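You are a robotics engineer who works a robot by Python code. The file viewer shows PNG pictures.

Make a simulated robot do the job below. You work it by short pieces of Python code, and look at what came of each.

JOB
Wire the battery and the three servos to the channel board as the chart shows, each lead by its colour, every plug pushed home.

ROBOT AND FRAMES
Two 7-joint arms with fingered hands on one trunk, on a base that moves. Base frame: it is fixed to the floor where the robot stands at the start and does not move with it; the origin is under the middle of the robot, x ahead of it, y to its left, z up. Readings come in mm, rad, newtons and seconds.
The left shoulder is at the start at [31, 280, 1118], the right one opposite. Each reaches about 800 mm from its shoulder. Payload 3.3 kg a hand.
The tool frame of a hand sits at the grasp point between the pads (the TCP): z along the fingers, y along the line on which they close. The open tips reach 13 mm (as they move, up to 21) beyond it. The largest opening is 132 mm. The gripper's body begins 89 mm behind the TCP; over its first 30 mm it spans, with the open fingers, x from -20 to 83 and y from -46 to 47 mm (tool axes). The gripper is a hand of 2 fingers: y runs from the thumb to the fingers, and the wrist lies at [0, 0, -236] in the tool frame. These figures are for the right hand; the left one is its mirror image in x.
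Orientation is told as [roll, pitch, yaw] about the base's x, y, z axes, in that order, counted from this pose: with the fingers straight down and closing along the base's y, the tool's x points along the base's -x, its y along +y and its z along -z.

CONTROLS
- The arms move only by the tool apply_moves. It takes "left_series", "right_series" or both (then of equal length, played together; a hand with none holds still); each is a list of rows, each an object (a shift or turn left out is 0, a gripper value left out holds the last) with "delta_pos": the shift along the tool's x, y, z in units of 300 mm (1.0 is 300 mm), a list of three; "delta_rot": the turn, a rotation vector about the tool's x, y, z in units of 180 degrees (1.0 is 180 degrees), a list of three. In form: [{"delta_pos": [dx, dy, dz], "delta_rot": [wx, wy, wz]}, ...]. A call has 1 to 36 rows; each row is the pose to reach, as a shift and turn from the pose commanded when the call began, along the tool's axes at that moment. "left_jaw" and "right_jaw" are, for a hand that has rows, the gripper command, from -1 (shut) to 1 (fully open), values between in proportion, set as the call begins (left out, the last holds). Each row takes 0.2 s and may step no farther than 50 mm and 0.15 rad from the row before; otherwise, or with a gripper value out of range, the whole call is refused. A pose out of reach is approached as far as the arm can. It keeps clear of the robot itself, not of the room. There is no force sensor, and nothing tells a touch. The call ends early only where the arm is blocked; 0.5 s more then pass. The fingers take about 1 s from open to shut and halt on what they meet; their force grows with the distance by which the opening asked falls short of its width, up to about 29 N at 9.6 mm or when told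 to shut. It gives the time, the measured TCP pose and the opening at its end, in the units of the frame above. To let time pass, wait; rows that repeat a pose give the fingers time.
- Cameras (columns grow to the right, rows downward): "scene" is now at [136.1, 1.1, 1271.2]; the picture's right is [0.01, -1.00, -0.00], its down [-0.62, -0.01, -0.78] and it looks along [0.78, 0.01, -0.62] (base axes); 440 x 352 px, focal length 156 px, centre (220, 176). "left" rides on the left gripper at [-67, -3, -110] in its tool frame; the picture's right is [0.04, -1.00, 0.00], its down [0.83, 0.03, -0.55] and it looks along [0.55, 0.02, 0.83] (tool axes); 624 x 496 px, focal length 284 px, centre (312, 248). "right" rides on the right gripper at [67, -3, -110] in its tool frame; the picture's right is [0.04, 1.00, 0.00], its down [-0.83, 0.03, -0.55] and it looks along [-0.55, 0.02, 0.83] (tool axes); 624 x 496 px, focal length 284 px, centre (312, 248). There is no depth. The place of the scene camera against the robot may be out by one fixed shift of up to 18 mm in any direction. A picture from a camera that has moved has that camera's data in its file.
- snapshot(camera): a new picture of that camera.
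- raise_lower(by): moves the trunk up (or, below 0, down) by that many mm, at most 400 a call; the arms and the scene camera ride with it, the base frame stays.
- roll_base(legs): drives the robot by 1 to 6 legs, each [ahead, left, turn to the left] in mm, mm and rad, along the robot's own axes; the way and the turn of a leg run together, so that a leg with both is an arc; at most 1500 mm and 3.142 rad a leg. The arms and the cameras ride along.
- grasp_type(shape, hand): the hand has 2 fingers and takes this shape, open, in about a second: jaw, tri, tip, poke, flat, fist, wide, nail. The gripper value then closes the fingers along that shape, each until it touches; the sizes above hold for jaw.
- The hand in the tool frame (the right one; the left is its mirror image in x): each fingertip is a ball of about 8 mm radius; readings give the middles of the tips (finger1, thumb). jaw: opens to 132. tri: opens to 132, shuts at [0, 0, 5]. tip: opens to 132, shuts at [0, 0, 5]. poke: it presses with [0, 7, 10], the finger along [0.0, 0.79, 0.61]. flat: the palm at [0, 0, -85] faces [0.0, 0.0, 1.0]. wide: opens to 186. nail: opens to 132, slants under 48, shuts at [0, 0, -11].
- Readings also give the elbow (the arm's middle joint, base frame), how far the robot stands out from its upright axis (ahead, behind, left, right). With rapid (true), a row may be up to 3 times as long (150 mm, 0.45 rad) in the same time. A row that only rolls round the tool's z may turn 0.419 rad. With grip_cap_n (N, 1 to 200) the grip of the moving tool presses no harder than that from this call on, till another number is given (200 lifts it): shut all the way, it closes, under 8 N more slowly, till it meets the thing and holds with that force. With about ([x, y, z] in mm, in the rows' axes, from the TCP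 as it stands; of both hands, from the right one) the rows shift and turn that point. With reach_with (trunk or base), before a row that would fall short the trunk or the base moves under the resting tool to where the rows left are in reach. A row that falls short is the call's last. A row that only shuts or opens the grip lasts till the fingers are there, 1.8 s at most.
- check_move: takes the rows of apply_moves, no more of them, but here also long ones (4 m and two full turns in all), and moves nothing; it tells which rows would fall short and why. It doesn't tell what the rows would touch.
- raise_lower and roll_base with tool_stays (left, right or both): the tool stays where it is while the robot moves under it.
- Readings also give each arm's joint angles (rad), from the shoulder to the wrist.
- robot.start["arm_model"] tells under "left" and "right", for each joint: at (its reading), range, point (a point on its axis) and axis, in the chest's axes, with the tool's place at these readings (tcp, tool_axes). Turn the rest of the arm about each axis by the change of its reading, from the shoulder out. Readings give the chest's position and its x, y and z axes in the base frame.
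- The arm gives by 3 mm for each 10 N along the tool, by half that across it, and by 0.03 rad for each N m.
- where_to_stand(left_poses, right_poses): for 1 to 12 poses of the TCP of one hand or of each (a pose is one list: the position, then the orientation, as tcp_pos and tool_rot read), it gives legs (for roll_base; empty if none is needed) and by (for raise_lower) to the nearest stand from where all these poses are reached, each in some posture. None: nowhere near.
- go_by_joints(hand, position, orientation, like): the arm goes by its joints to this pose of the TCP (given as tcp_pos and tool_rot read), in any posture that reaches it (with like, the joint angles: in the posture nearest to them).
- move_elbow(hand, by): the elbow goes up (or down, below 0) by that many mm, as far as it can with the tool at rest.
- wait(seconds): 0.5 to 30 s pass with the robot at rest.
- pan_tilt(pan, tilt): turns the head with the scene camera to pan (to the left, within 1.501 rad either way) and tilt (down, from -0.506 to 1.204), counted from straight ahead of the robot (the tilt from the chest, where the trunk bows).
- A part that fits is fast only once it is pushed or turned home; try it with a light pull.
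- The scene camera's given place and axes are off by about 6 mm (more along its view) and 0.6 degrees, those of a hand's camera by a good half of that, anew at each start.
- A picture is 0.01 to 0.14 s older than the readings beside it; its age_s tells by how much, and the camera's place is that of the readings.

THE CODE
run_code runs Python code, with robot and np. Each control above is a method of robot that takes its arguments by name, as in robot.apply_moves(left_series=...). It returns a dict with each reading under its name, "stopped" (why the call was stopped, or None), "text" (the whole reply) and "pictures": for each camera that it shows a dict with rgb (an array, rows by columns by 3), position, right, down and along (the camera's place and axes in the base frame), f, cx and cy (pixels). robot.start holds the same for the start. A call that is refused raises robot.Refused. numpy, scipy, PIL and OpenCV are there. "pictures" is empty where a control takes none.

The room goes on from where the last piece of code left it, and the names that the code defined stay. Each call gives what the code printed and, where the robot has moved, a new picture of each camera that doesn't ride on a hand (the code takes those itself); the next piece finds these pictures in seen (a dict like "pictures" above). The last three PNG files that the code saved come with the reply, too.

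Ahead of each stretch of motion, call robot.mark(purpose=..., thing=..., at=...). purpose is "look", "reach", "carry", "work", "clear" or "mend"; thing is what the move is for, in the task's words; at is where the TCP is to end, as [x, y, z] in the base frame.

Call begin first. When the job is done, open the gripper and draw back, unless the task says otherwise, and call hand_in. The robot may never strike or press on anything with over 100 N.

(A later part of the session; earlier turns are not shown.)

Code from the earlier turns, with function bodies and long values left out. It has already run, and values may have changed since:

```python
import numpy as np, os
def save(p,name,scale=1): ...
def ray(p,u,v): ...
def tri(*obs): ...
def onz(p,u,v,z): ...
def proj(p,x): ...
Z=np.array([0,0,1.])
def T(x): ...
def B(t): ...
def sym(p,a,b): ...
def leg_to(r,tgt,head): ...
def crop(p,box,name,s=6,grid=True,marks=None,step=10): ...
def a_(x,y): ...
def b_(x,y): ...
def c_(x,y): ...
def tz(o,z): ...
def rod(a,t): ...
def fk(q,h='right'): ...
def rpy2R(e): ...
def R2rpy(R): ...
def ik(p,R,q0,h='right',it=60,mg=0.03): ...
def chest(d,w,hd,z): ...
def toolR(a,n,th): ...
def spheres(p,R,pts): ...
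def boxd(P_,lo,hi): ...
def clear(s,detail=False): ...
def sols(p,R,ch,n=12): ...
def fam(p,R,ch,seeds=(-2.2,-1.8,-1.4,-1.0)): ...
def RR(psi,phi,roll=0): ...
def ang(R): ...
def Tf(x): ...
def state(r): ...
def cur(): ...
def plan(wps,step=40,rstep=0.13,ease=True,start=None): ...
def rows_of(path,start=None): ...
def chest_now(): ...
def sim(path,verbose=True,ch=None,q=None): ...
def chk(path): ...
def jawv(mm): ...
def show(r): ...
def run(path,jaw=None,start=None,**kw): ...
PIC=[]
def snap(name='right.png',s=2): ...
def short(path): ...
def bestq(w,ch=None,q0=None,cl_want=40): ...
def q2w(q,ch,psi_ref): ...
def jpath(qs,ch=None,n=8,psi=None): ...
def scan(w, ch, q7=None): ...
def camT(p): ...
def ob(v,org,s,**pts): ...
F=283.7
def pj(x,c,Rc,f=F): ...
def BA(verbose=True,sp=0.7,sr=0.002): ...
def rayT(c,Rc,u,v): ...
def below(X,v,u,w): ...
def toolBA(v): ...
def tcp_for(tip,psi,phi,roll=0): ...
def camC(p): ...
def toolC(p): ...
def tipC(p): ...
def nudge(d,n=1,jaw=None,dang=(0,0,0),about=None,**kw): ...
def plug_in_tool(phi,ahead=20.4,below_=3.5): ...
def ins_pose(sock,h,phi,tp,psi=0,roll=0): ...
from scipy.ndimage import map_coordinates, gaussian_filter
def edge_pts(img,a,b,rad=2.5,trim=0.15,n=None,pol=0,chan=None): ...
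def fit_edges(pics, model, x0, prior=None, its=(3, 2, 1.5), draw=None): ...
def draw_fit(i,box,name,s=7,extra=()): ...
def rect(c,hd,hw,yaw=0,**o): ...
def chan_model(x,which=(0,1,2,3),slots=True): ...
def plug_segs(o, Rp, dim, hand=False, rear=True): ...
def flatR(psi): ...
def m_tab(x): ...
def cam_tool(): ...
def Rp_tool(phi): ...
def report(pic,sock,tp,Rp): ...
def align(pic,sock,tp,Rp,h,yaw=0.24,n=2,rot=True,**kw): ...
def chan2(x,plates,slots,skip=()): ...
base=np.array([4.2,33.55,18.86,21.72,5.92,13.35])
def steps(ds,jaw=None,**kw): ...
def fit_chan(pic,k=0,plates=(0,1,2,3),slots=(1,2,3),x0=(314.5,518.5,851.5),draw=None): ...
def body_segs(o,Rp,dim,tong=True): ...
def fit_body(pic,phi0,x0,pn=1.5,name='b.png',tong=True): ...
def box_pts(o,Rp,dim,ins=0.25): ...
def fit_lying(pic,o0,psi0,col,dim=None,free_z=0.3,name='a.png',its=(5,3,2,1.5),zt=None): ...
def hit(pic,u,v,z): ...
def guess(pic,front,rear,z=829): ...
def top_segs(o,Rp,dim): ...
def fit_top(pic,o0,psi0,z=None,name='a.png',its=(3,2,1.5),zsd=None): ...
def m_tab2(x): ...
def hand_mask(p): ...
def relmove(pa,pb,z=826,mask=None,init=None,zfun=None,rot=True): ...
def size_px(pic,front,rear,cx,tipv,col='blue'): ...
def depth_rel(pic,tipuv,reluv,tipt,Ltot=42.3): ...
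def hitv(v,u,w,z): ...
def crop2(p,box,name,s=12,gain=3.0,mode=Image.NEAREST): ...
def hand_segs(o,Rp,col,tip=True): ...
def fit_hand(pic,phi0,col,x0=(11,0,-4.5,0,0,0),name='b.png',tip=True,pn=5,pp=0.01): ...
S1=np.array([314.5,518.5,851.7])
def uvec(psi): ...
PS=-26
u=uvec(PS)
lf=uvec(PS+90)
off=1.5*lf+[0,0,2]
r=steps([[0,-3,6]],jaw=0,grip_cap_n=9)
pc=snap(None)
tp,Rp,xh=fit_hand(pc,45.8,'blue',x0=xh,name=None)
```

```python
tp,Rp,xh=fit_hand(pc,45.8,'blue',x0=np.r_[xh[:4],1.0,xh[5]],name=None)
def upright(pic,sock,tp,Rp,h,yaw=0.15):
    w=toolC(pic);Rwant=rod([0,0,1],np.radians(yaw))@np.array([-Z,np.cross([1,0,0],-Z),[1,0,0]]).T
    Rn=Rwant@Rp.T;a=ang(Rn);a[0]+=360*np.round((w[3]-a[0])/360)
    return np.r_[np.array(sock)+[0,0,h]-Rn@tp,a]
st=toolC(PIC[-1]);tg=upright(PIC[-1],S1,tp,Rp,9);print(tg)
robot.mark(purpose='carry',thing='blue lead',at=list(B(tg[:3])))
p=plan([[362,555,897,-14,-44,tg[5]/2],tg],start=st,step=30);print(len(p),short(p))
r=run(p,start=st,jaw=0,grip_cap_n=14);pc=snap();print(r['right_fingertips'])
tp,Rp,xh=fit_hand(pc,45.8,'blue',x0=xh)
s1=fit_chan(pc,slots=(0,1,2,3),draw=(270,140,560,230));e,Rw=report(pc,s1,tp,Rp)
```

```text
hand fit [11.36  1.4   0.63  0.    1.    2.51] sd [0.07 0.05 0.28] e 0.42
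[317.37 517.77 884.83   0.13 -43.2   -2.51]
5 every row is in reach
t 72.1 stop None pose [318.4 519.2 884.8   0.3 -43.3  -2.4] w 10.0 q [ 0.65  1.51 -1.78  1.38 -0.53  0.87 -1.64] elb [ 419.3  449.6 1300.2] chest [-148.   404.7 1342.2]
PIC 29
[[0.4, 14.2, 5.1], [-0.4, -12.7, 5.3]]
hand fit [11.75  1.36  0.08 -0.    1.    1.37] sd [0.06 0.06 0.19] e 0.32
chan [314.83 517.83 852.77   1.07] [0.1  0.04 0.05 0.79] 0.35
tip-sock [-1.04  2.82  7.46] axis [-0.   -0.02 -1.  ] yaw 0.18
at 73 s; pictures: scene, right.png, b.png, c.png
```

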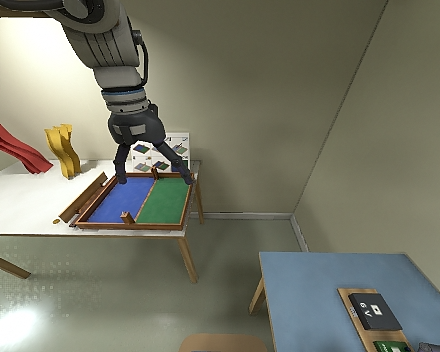

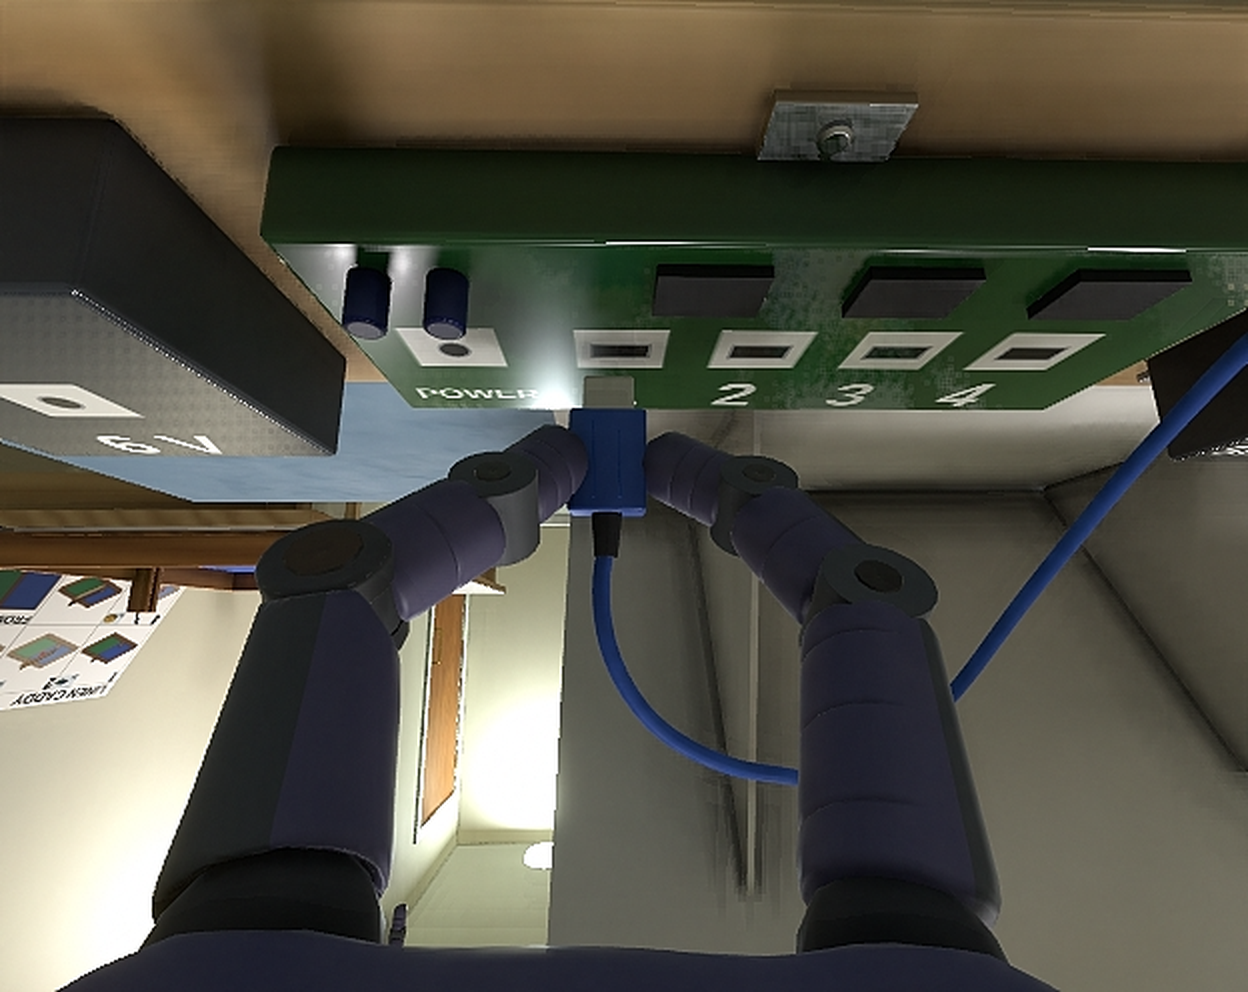

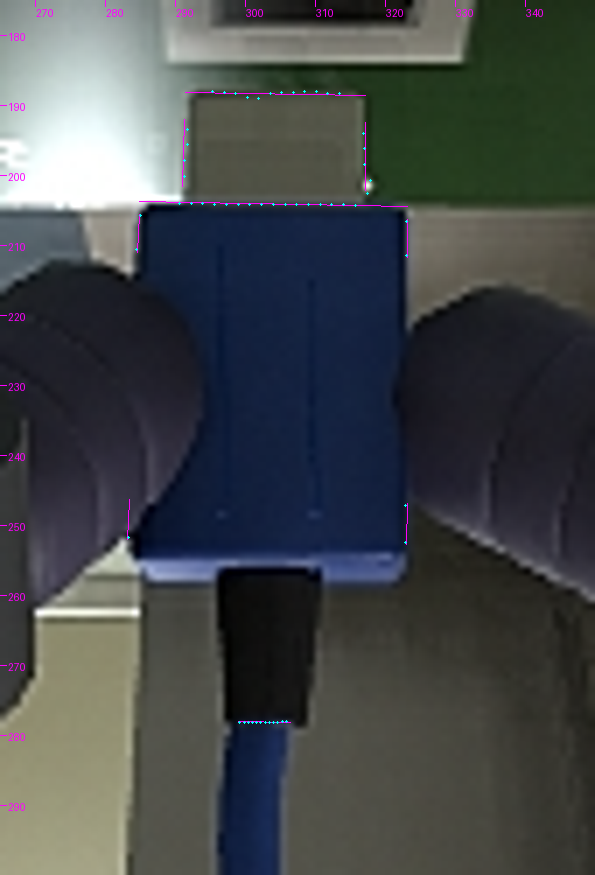

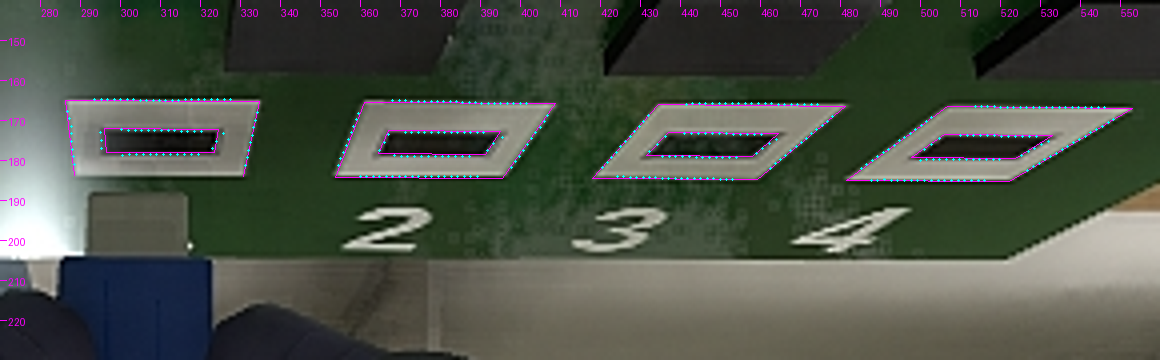

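```python
def meas(name='a.png',k=0,col='blue',phi=45.8,tip=True,**kw):
    global tp,Rp,xh,s1
    pc=snap(None)
    tp,Rp,xh=fit_hand(pc,phi,col,x0=xh,name=None,tip=tip,pn=0.4)
    s1=fit_chan(pc,k=k,**kw);e,Rw=report(pc,s1,tp,Rp)
    crop(pc,(255,160,365,290),name,9);return e
robot.mark(purpose='work',thing='blue lead',at=list(B([317.5,518,867])))
r=align(PIC[-1],s1,tp,Rp,1.5,yaw=0.1)
e=meas()
```

```text
move [ 0.98 -3.26 -5.96 -0.09  0.14  1.02]
t 74.2 stop None pose [319.5 515.6 878.1   0.4 -43.   -1.7] w 10.1 q [ 0.62  1.5  -1.79  1.38 -0.47  0.87 -1.63] elb [ 414.8  449.5 1301.9] chest [-147.8  404.8 1342.2]
PIC 30
hand fit [11.69  1.37  0.52 -0.    1.    1.38] sd [0.06 0.06 0.2 ] e 0.32
chan [315.57 518.23 851.87   2.68] [0.11 0.05 0.05 0.93] 0.4
tip-sock [ 0.84 -1.28  1.49] axis [ 0. -0. -1.] yaw 0.29
at 74 s; pictures: scene, a.png
```

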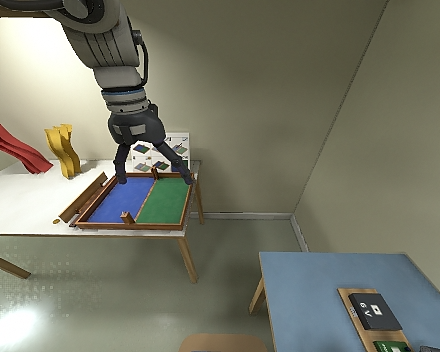

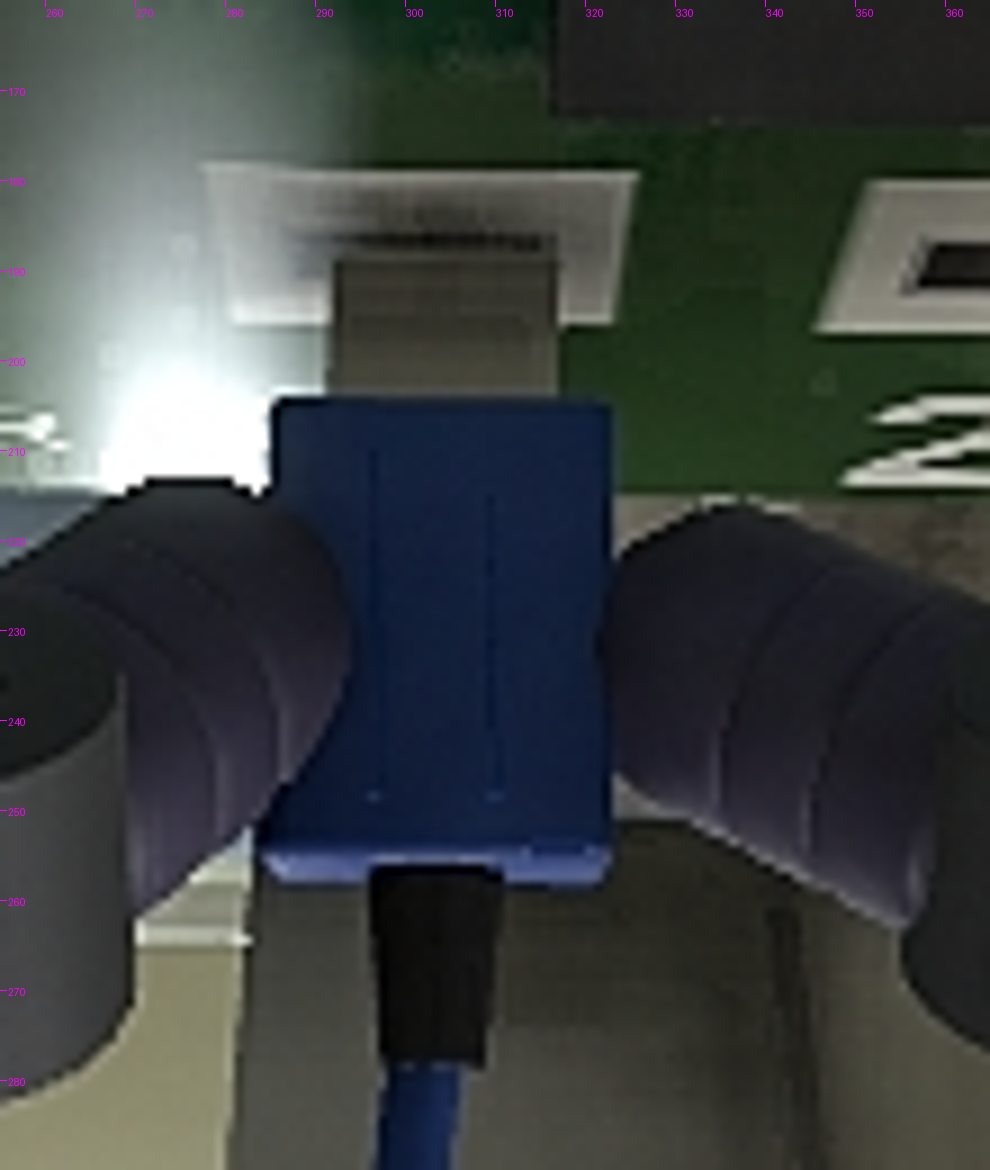

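```python
r=steps([[-0.65,1.25,0],[-0.65,1.25,-1.5],[-0.65,1.25,-3.5]])
e=meas(tip=False)
```

```text
t 75.3 stop None pose [319.7 518.2 876.2   0.4 -43.   -1.6] w 10.3 q [ 0.62  1.49 -1.79  1.36 -0.47  0.88 -1.63] elb [ 416.5  452.7 1296. ] chest [-148.2  404.6 1342.2]
PIC 31
hand fit [11.43  1.1  -0.96 -0.    1.    1.92] sd [0.06 0.07 0.23] e 0.36
chan [313.21 516.83 852.33  57.26] [0.19 0.1  0.09 1.38] 1.49
tip-sock [-0.27  1.23 -0.57] axis [ 0.    0.01 -1.  ] yaw 0.26
at 75 s; pictures: scene, a.png
```

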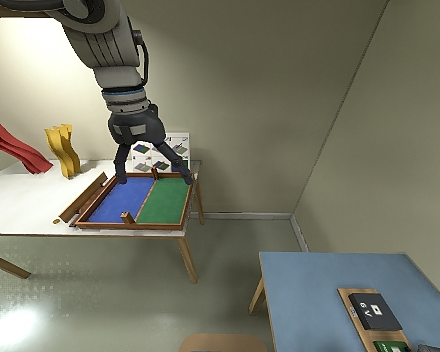

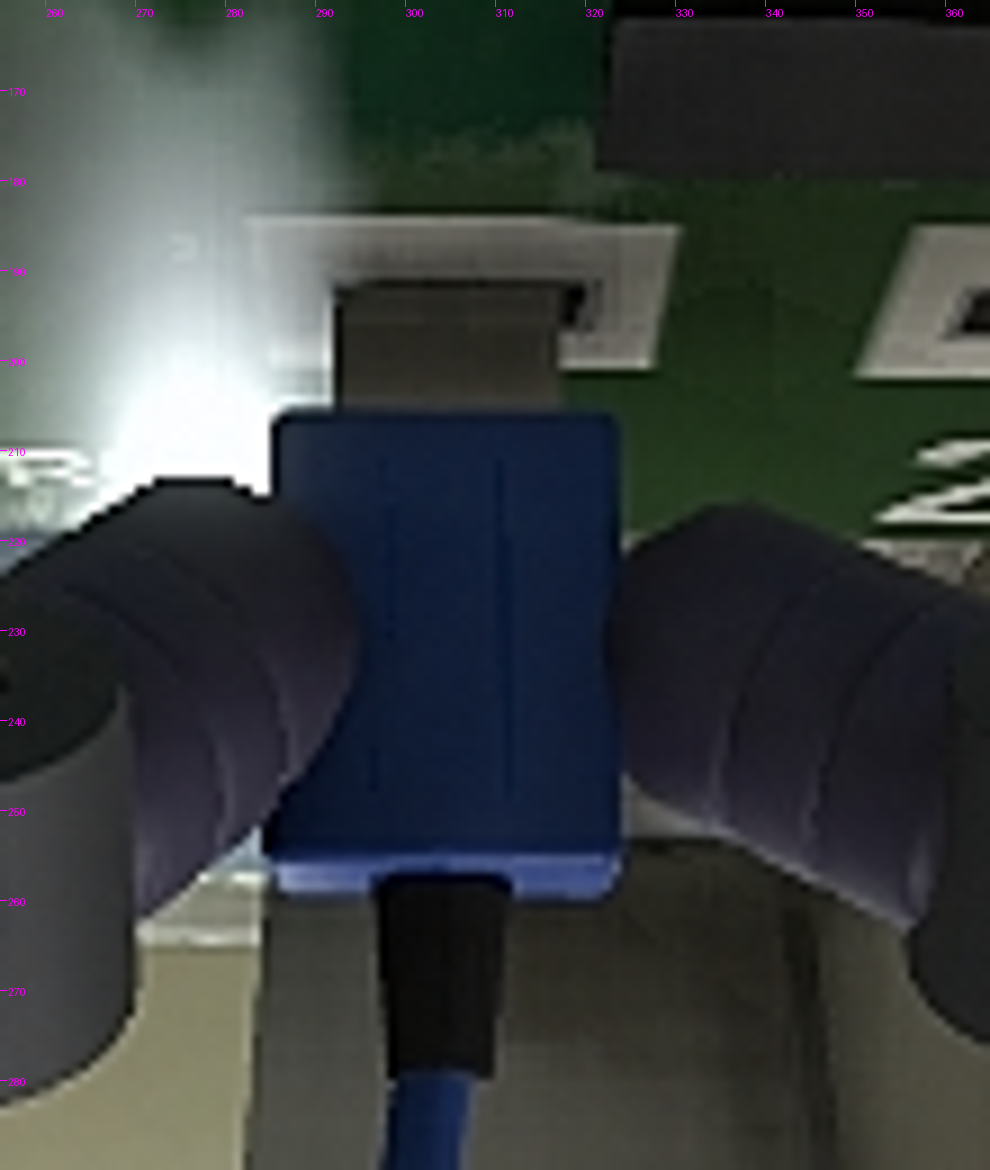

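```python
def coarse(pic,segs_fun,x0,axes,rng_=4.0,step=0.4):
    cam=camC(pic);g=np.log(np.asarray(pic['rgb']).astype(float).mean(2)+15);g=gaussian_filter(g,0.7)
    P0=[];N0=[]
    for A_,B_,o in segs_fun(x0):
        a=pj(A_,*cam);b=pj(B_,*cam);t=(b-a)/np.linalg.norm(b-a)
        for s in np.linspace(.15,.85,max(3,int(np.linalg.norm(b-a)/3))): P0.append(A_+s*(B_-A_));N0.append([-t[1],t[0]])
    P0=np.array(P0);N0=np.array(N0);best=(-1,None);c,Rc=cam
    for i in np.arange(-rng_,rng_+.01,step):
        for j in np.arange(-rng_,rng_+.01,step):
            d=i*np.array(axes[0])+j*np.array(axes[1]);q=(P0+d-c)@Rc;uv=np.array([312,248])+F*q[:,:2]/q[:,2:]-0.5
            f=lambda s:map_coordinates(g,[(uv+s*N0)[:,1],(uv+s*N0)[:,0]],order=1,mode='nearest')
            sc=np.minimum(np.abs(f(1)-f(-1)),0.6).sum()
            if sc>best[0]: best=(sc,d)
    return best[1]
def fit_chan(pic,k=0,plates=(0,1,2,3),slots=(1,2,3),x0=(314.5,518.3,851.9),draw=None):
    x0=np.array(x0,float);mod=lambda x:chan2(np.r_[x,base[1:]],plates,slots,skip=((k,0),))
    x1=x0+coarse(pic,lambda x:mod(np.r_[x,2]),x0,([0,1,0],[0,0,1]))
    x,sd,e=fit_edges([(pic,camC(pic))],lambda x:[mod(x)],np.r_[x1,2],prior=lambda x:np.r_[(x[:3]-x0)/1.5,(x[3]-2)/3],its=(2,2,1.5))
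    print('chan',x,sd,round(e,2))
    if draw: draw_fit(0,draw,'c.png',4)
    return x[:3]+rod([0,0,1],x[3]/1000)@np.array([0,-base[1]*k,0])
s1=fit_chan(PIC[-1],draw=(270,160,560,230))
tp,Rp,xh=fit_hand(PIC[-1],45.8,'blue',x0=[11.3,1.2,0.3,0,1,1.6],tip=False,pn=0.05);report(PIC[-1],s1,tp,Rp)
crop2(PIC[-1],(278,178,392,212),'a.png',14,2.2)
```

```text
chan [314.2  517.36 852.93  -1.02] [0.13 0.06 0.05 1.06] 0.43
hand fit [11.13  1.1   0.2   0.    1.    2.  ] sd [0.07 0.07 0.15] e 0.45
tip-sock [-0.1   0.72 -0.84] axis [ 0.    0.01 -1.  ] yaw 0.26
at 75 s; pictures: c.png, b.png, a.png
```

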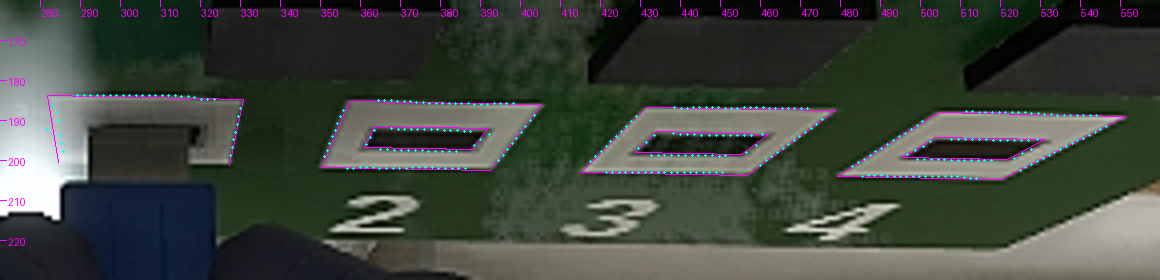

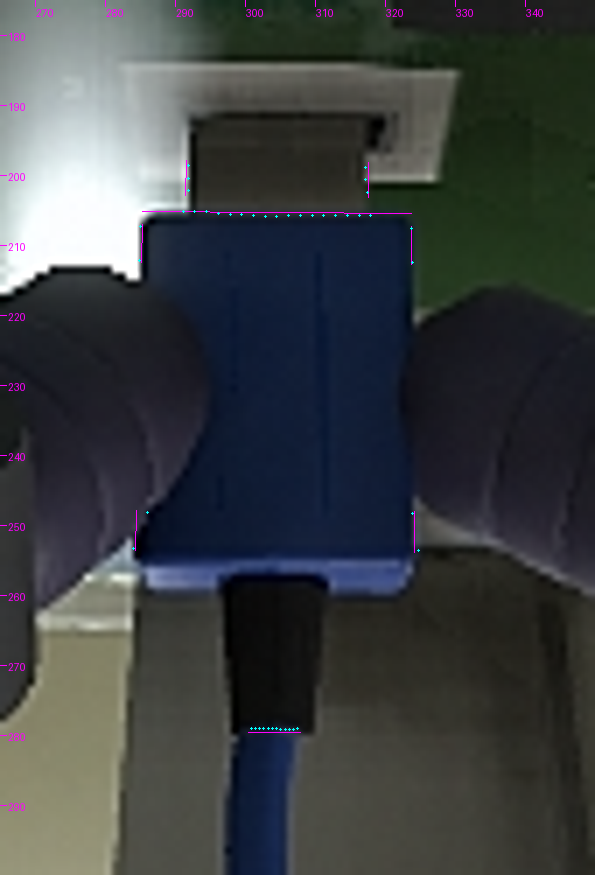

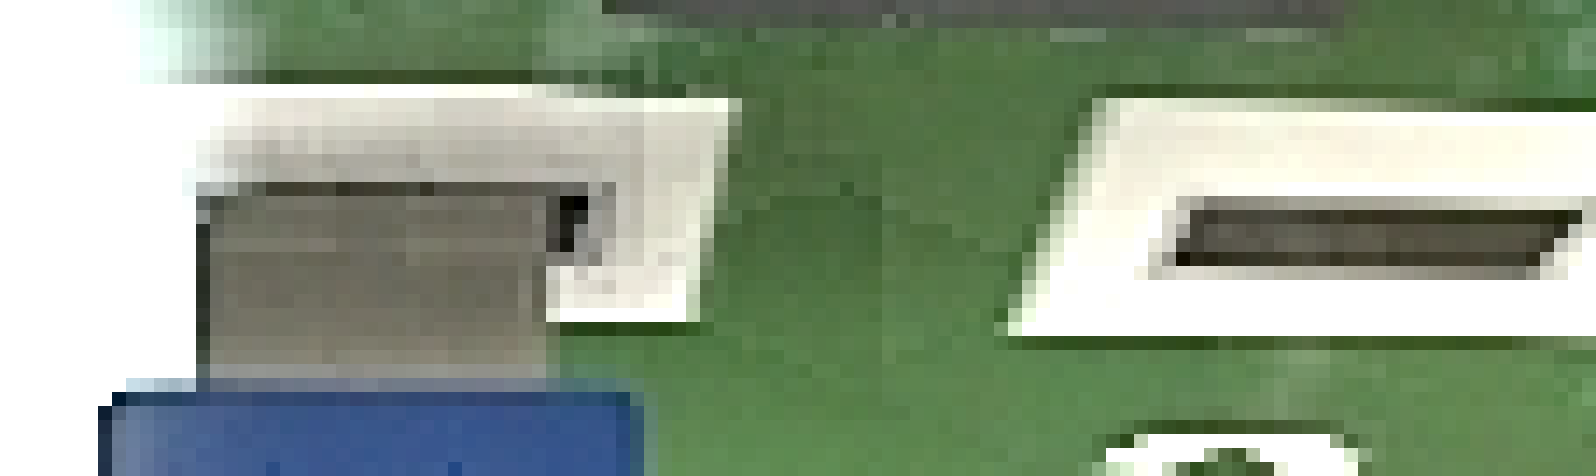

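```python
def meas(name='a.png',k=0,col='blue',phi=45.8,tip=True,pn=0.4,**kw):
    global tp,Rp,xh,s1
    pc=snap(None)
    tp,Rp,xh=fit_hand(pc,phi,col,x0=xh,name=None,tip=tip,pn=pn)
    s1=fit_chan(pc,k=k,**kw);e,Rw=report(pc,s1,tp,Rp)
    w=toolC(pc);print('ball-sock',(tipC(pc)-s1).round(2))
    crop(pc,(255,160,365,290),name,9);return e
print('ball-sock',tipC(PIC[-1])-s1)
r=steps([[0,-0.5,0],[0,-1.0,-0.3],[0,-1.0,-1.0]])
e=meas(tip=False,pn=0.05)
```

```text
ball-sock [-0.54 -0.12 19.11]
t 76.4 stop None pose [319.1 517.2 875.7   0.2 -43.   -1.5] w 11.5 q [ 0.61  1.49 -1.79  1.36 -0.46  0.87 -1.62] elb [ 415.4  449.1 1296.7] chest [-148.1  404.8 1342.2]
PIC 32
hand fit [10.9   1.56  0.16  0.    1.    3.07] sd [0.04 0.08 0.07] e 0.4
chan [314.64 519.5  851.84   5.01] [0.13 0.07 0.06 1.02] 0.39
tip-sock [ 0.4   0.63 -0.78] axis [ 0.    0.03 -1.  ] yaw 0.26
ball-sock [ 0.03 -0.93 18.94]
at 76 s; pictures: scene, a.png
```

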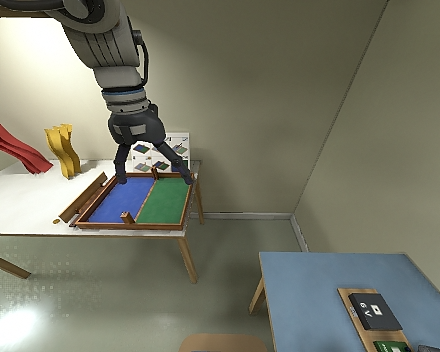

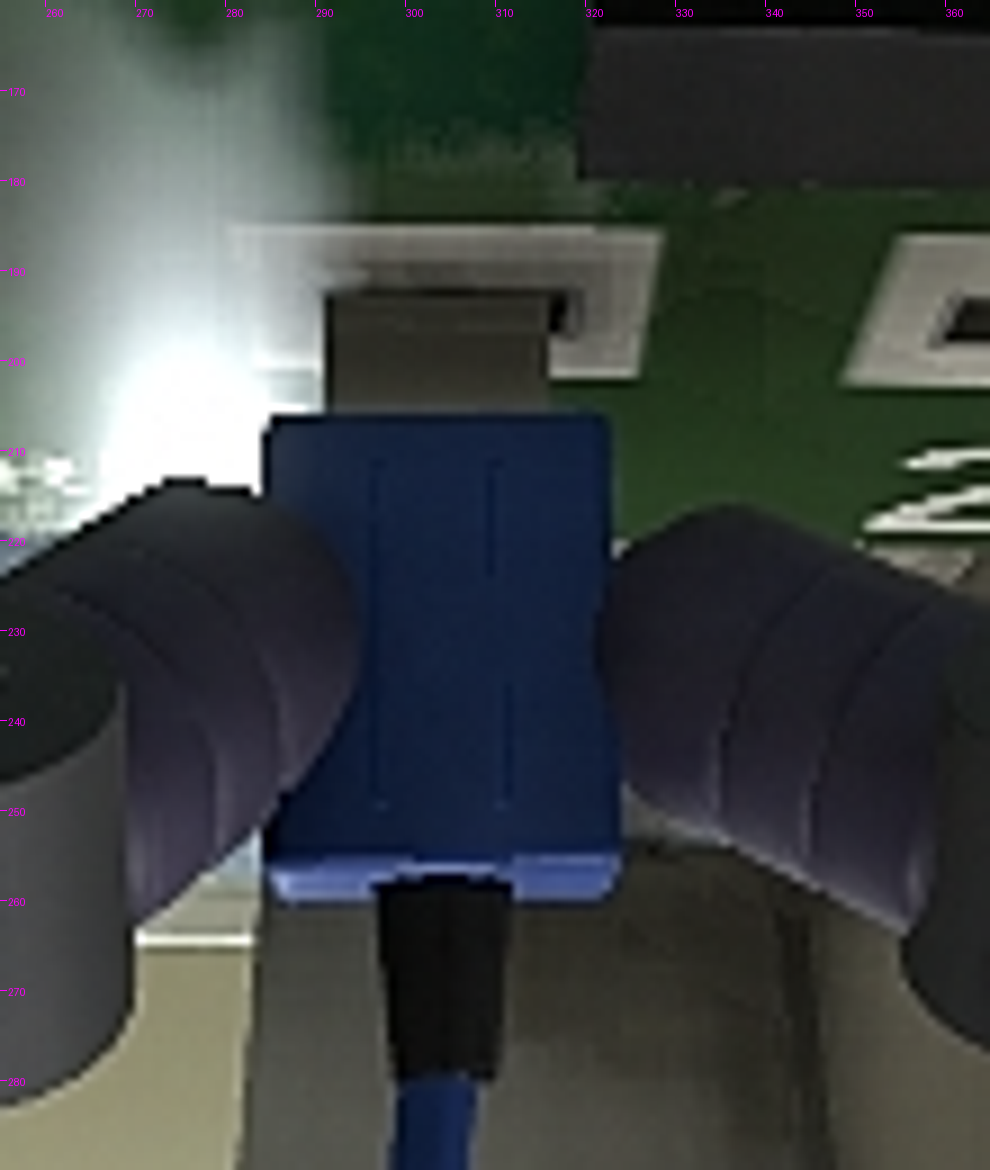

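```python
crop(PIC[17],(0,55,75,145),'a.png',12)
crop(PIC[18],(45,30,140,140),'b.png',10)
crop(PIC[11],(235,120,305,185),'c.png',14)
```

```text
at 76 s; pictures: a.png, b.png, c.png
```

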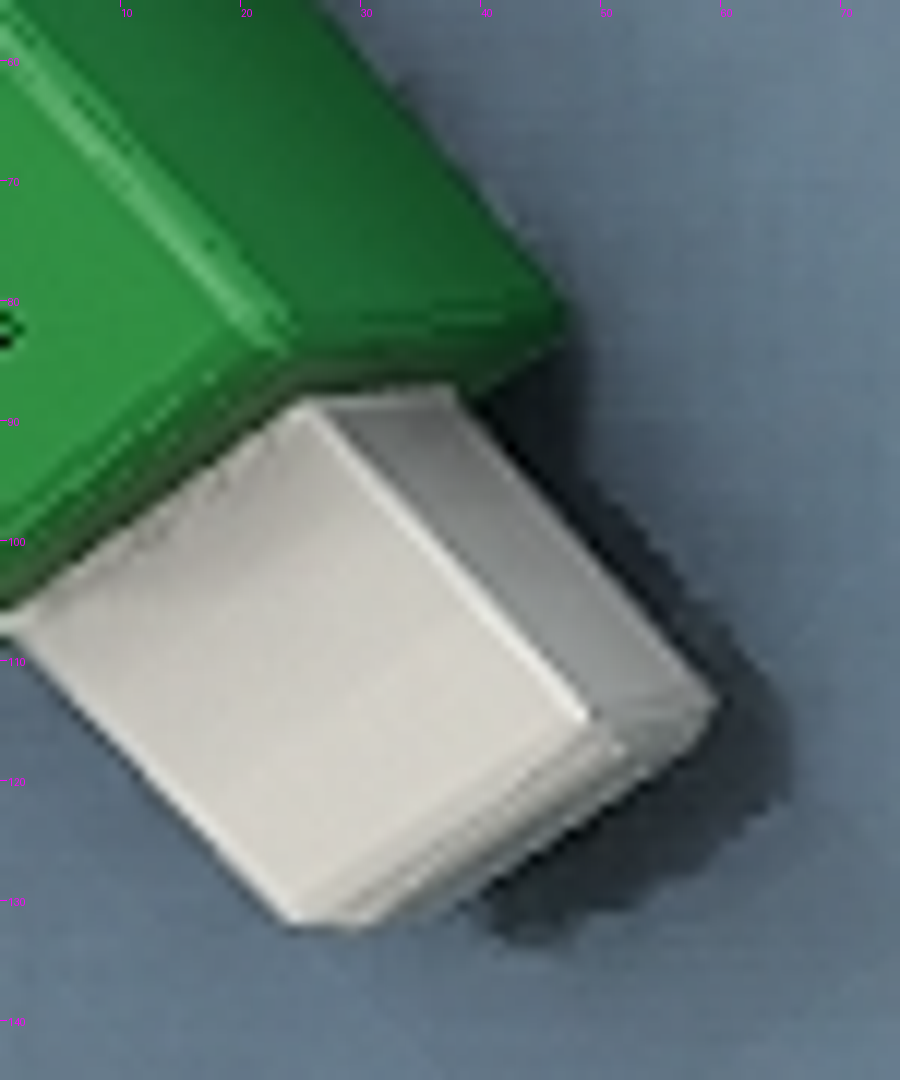

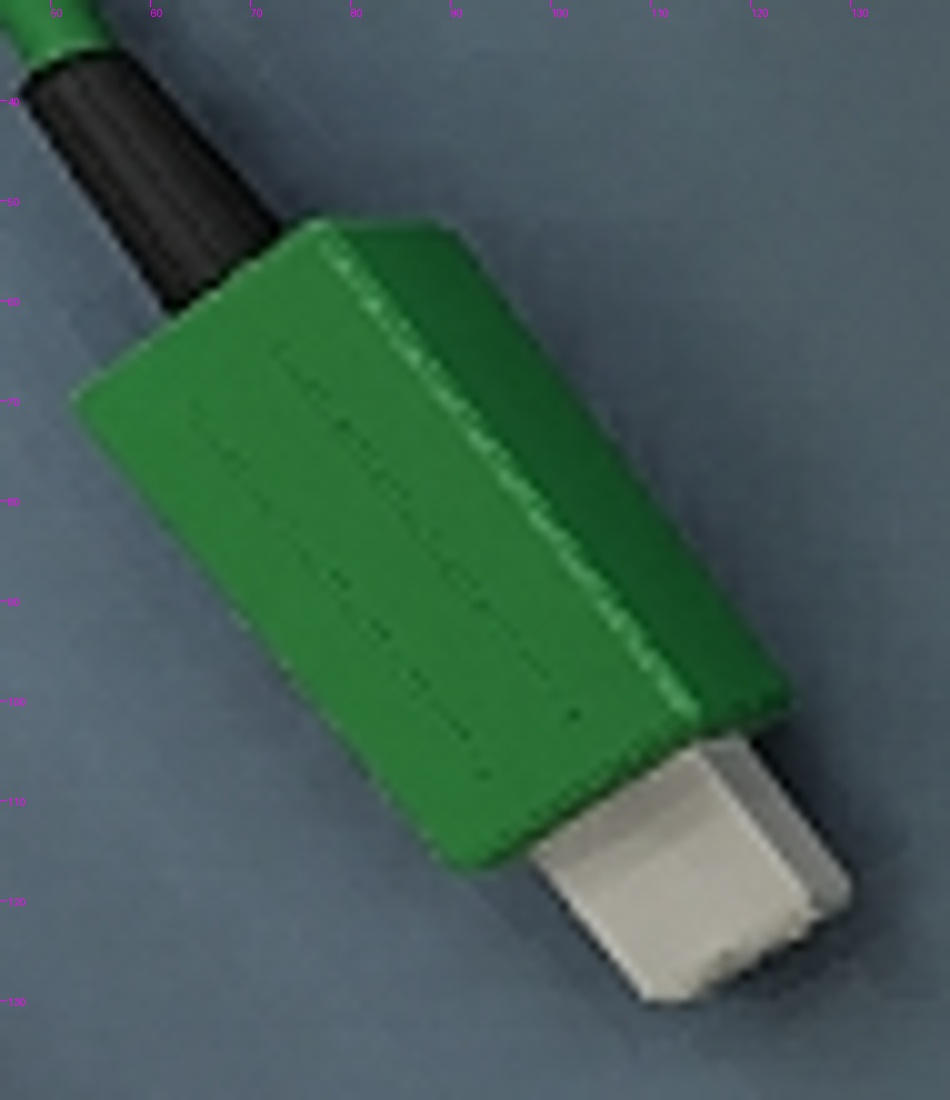

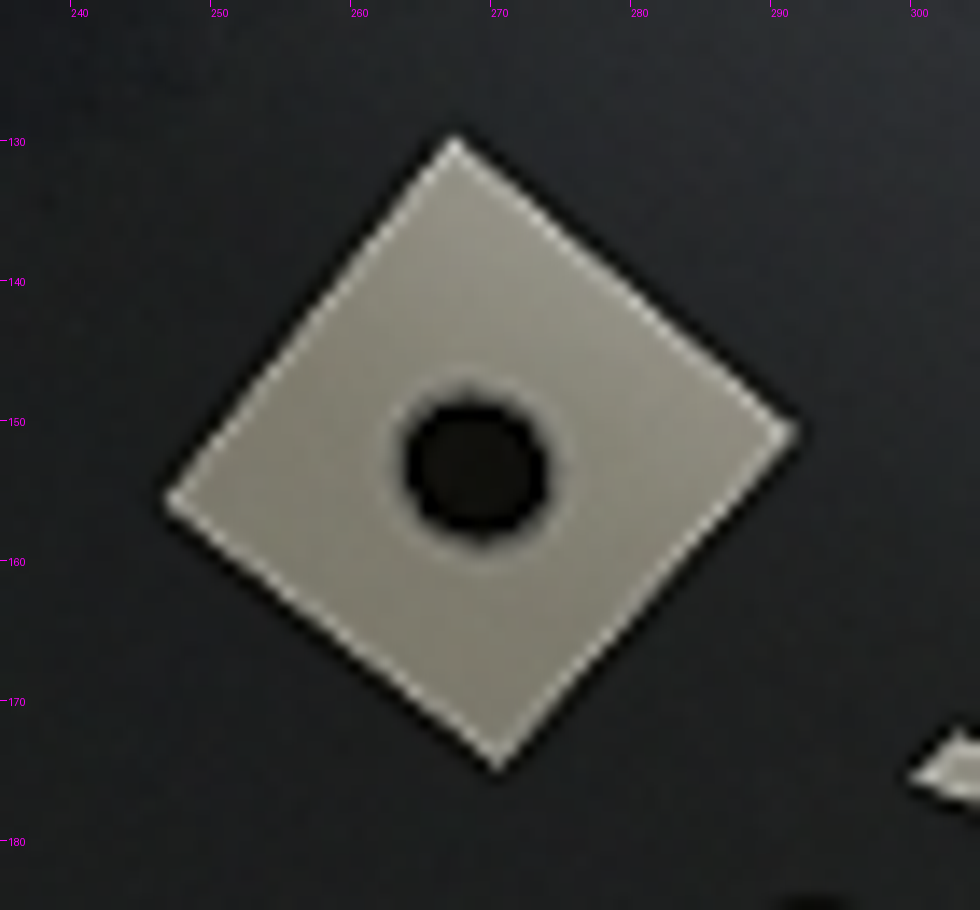

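```python
r=steps([[0,0,2.0],[0,-0.2,3.5]])
e=meas(tip=True,pn=0.3)
```

```text
t 77.3 stop None pose [320.4 516.2 878.3   0.2 -43.   -1.5] w 11.4 q [ 0.62  1.5  -1.79  1.38 -0.47  0.87 -1.63] elb [ 418.   446.7 1301.3] chest [-147.9  404.7 1342.2]
PIC 33
hand fit [11.33  1.47  0.39  0.    1.    2.74] sd [0.06 0.06 0.21] e 0.64
chan [314.71 517.85 851.39  -0.41] [0.11 0.04 0.04 1.  ] 0.34
tip-sock [ 0.85 -1.06  1.47] axis [ 0.    0.02 -1.  ] yaw 0.19
ball-sock [ 0.2  -2.4  21.63]
at 77 s; pictures: scene, a.png
```

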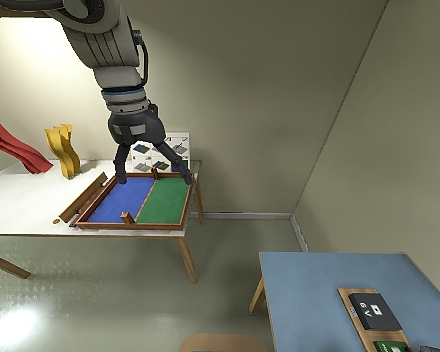

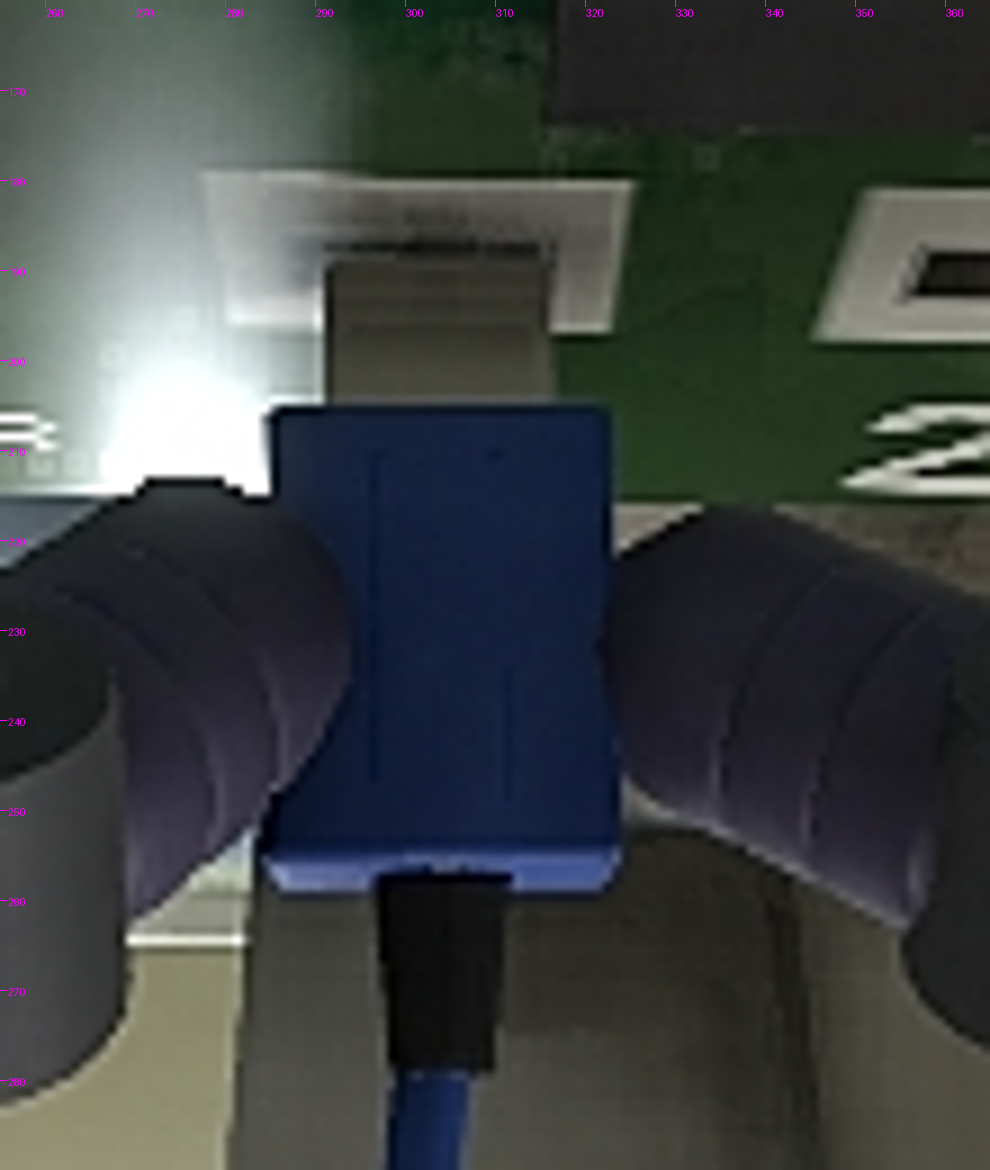

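```python
o=np.array([-0.5,0.75,0])
r=steps([o,o+[0,0,-1.2],o+[0,0,-2.4],o+[0,0,-4.0],o+[0,0,-5.8]])
e=meas(tip=False,pn=0.05)
```

```text
t 78.9 stop None pose [318.6 517.3 872.9   0.2 -43.   -1.5] w 11.6 q [ 0.61  1.48 -1.79  1.36 -0.45  0.88 -1.62] elb [ 417.6  450.5 1297.7] chest [-148.7  403.7 1342.4]
PIC 34
hand fit [10.36  1.23  0.32  0.    1.    2.14] sd [0.05 0.07 0.1 ] e 0.28
chan [314.85 517.95 851.64   4.76] [0.13 0.06 0.05 1.04] 0.39
tip-sock [-0.38  0.29 -1.99] axis [ 0.    0.01 -1.  ] yaw 0.29
ball-sock [-0.93 -0.79 17.19]
at 79 s; pictures: scene, a.png
```

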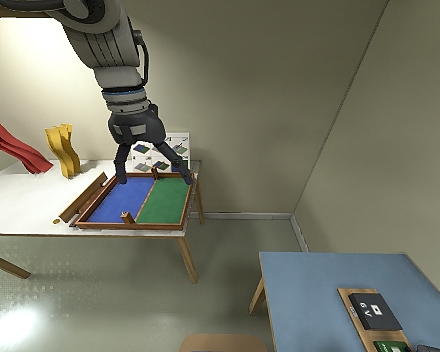

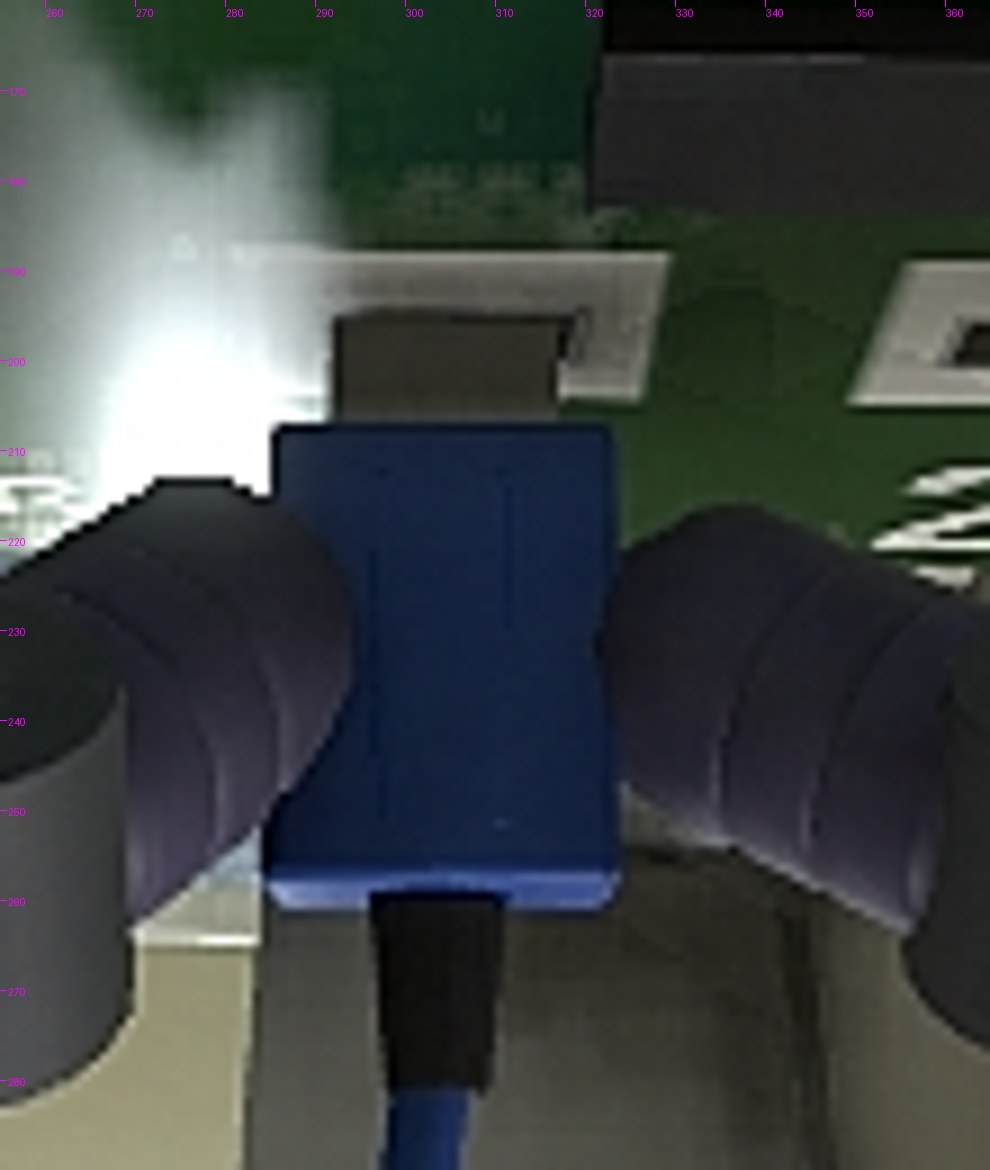

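```python
r=steps([[0.3,0,-1.3],[0.3,0,-2.6],[0.3,0,-4.0]])
e=meas(tip=False,pn=0.05)
```

```text
t 79.8 stop None pose [319.8 517.2 870.6   0.2 -43.3  -1.5] w 12.0 q [ 0.6   1.47 -1.79  1.33 -0.45  0.89 -1.62] elb [ 414.   452.7 1292.9] chest [-149.   403.6 1342.5]
PIC 35
hand fit [9.62 0.84 0.29 0.   1.   1.01] sd [0.04 0.06 0.06] e 0.36
chan [315.99 517.75 851.78  -0.86] [0.13 0.06 0.05 1.07] 0.36
tip-sock [-0.5   0.06 -4.18] axis [-0.   -0.01 -1.  ] yaw 0.2
ball-sock [-0.94 -0.44 14.25]
at 80 s; pictures: scene, a.png
```

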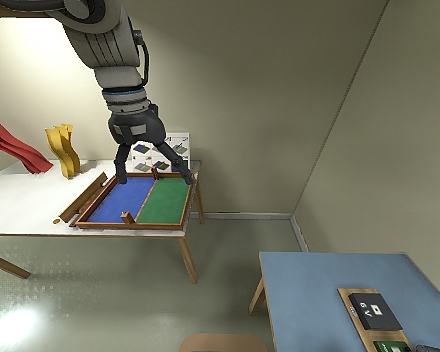

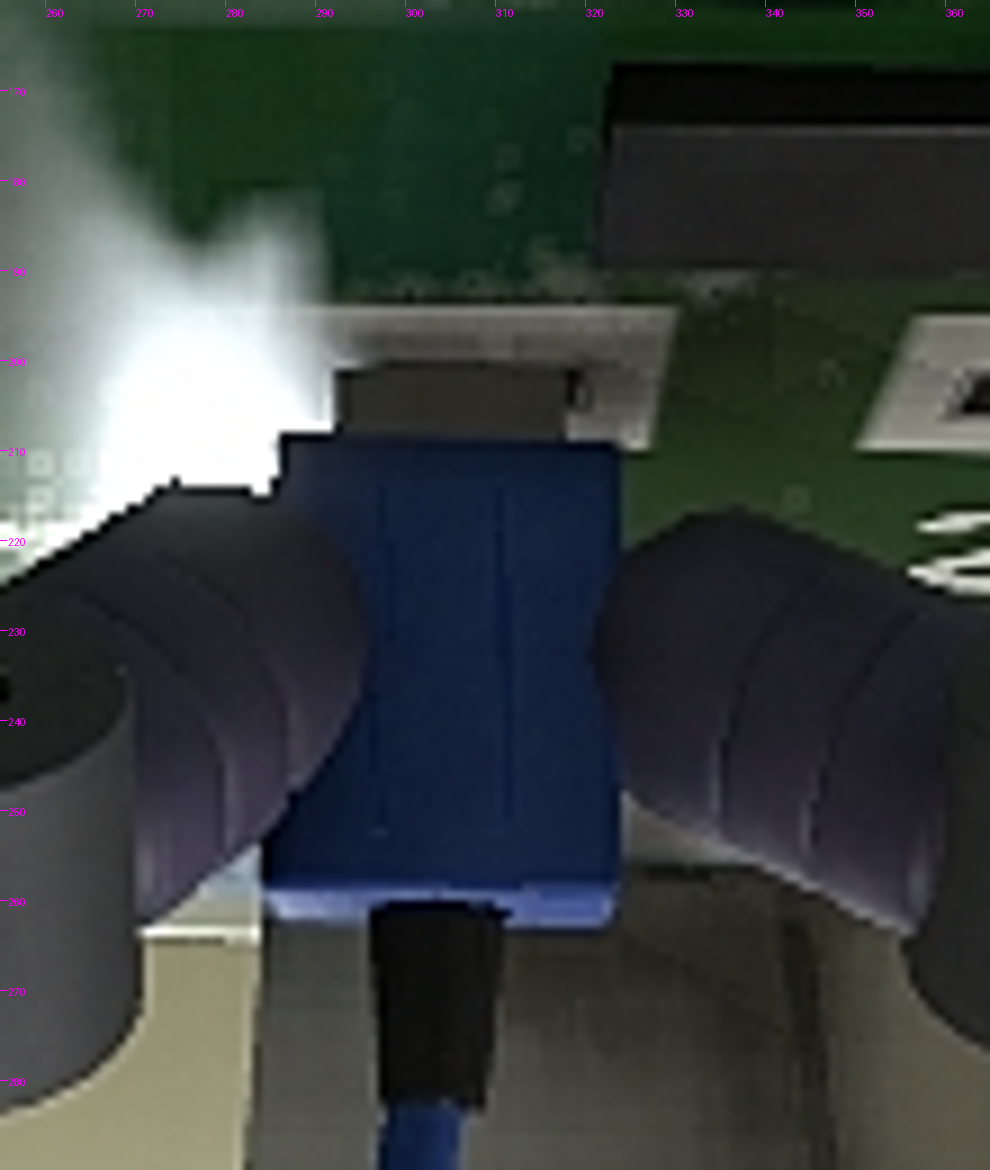

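```python
r=steps([[0.2,0,-1.6],[0.4,0,-3.2],[0.5,0,-4.8],[0.5,0,-6.5]],jaw=0,grip_cap_n=17)
e=meas(tip=False,pn=0.05)
```

```text
t 81.0 stop None pose [319.1 517.8 866.1   0.1 -43.3  -1.3] w 12.0 q [ 0.59  1.45 -1.79  1.31 -0.42  0.9  -1.62] elb [ 413.8  453.1 1291. ] chest [-150.8  404.6 1342.6]
PIC 36
hand fit [9.42 1.07 0.24 0.   1.   1.66] sd [0.05 0.11 0.09] e 0.38
chan [314.68 517.76 852.88   2.69] [0.14 0.06 0.04 1.17] 0.4
tip-sock [ 0.13  0.07 -8.63] axis [-0.    0.01 -1.  ] yaw 0.27
ball-sock [-0.24 -0.83  9.61]
at 81 s; pictures: scene, a.png
```

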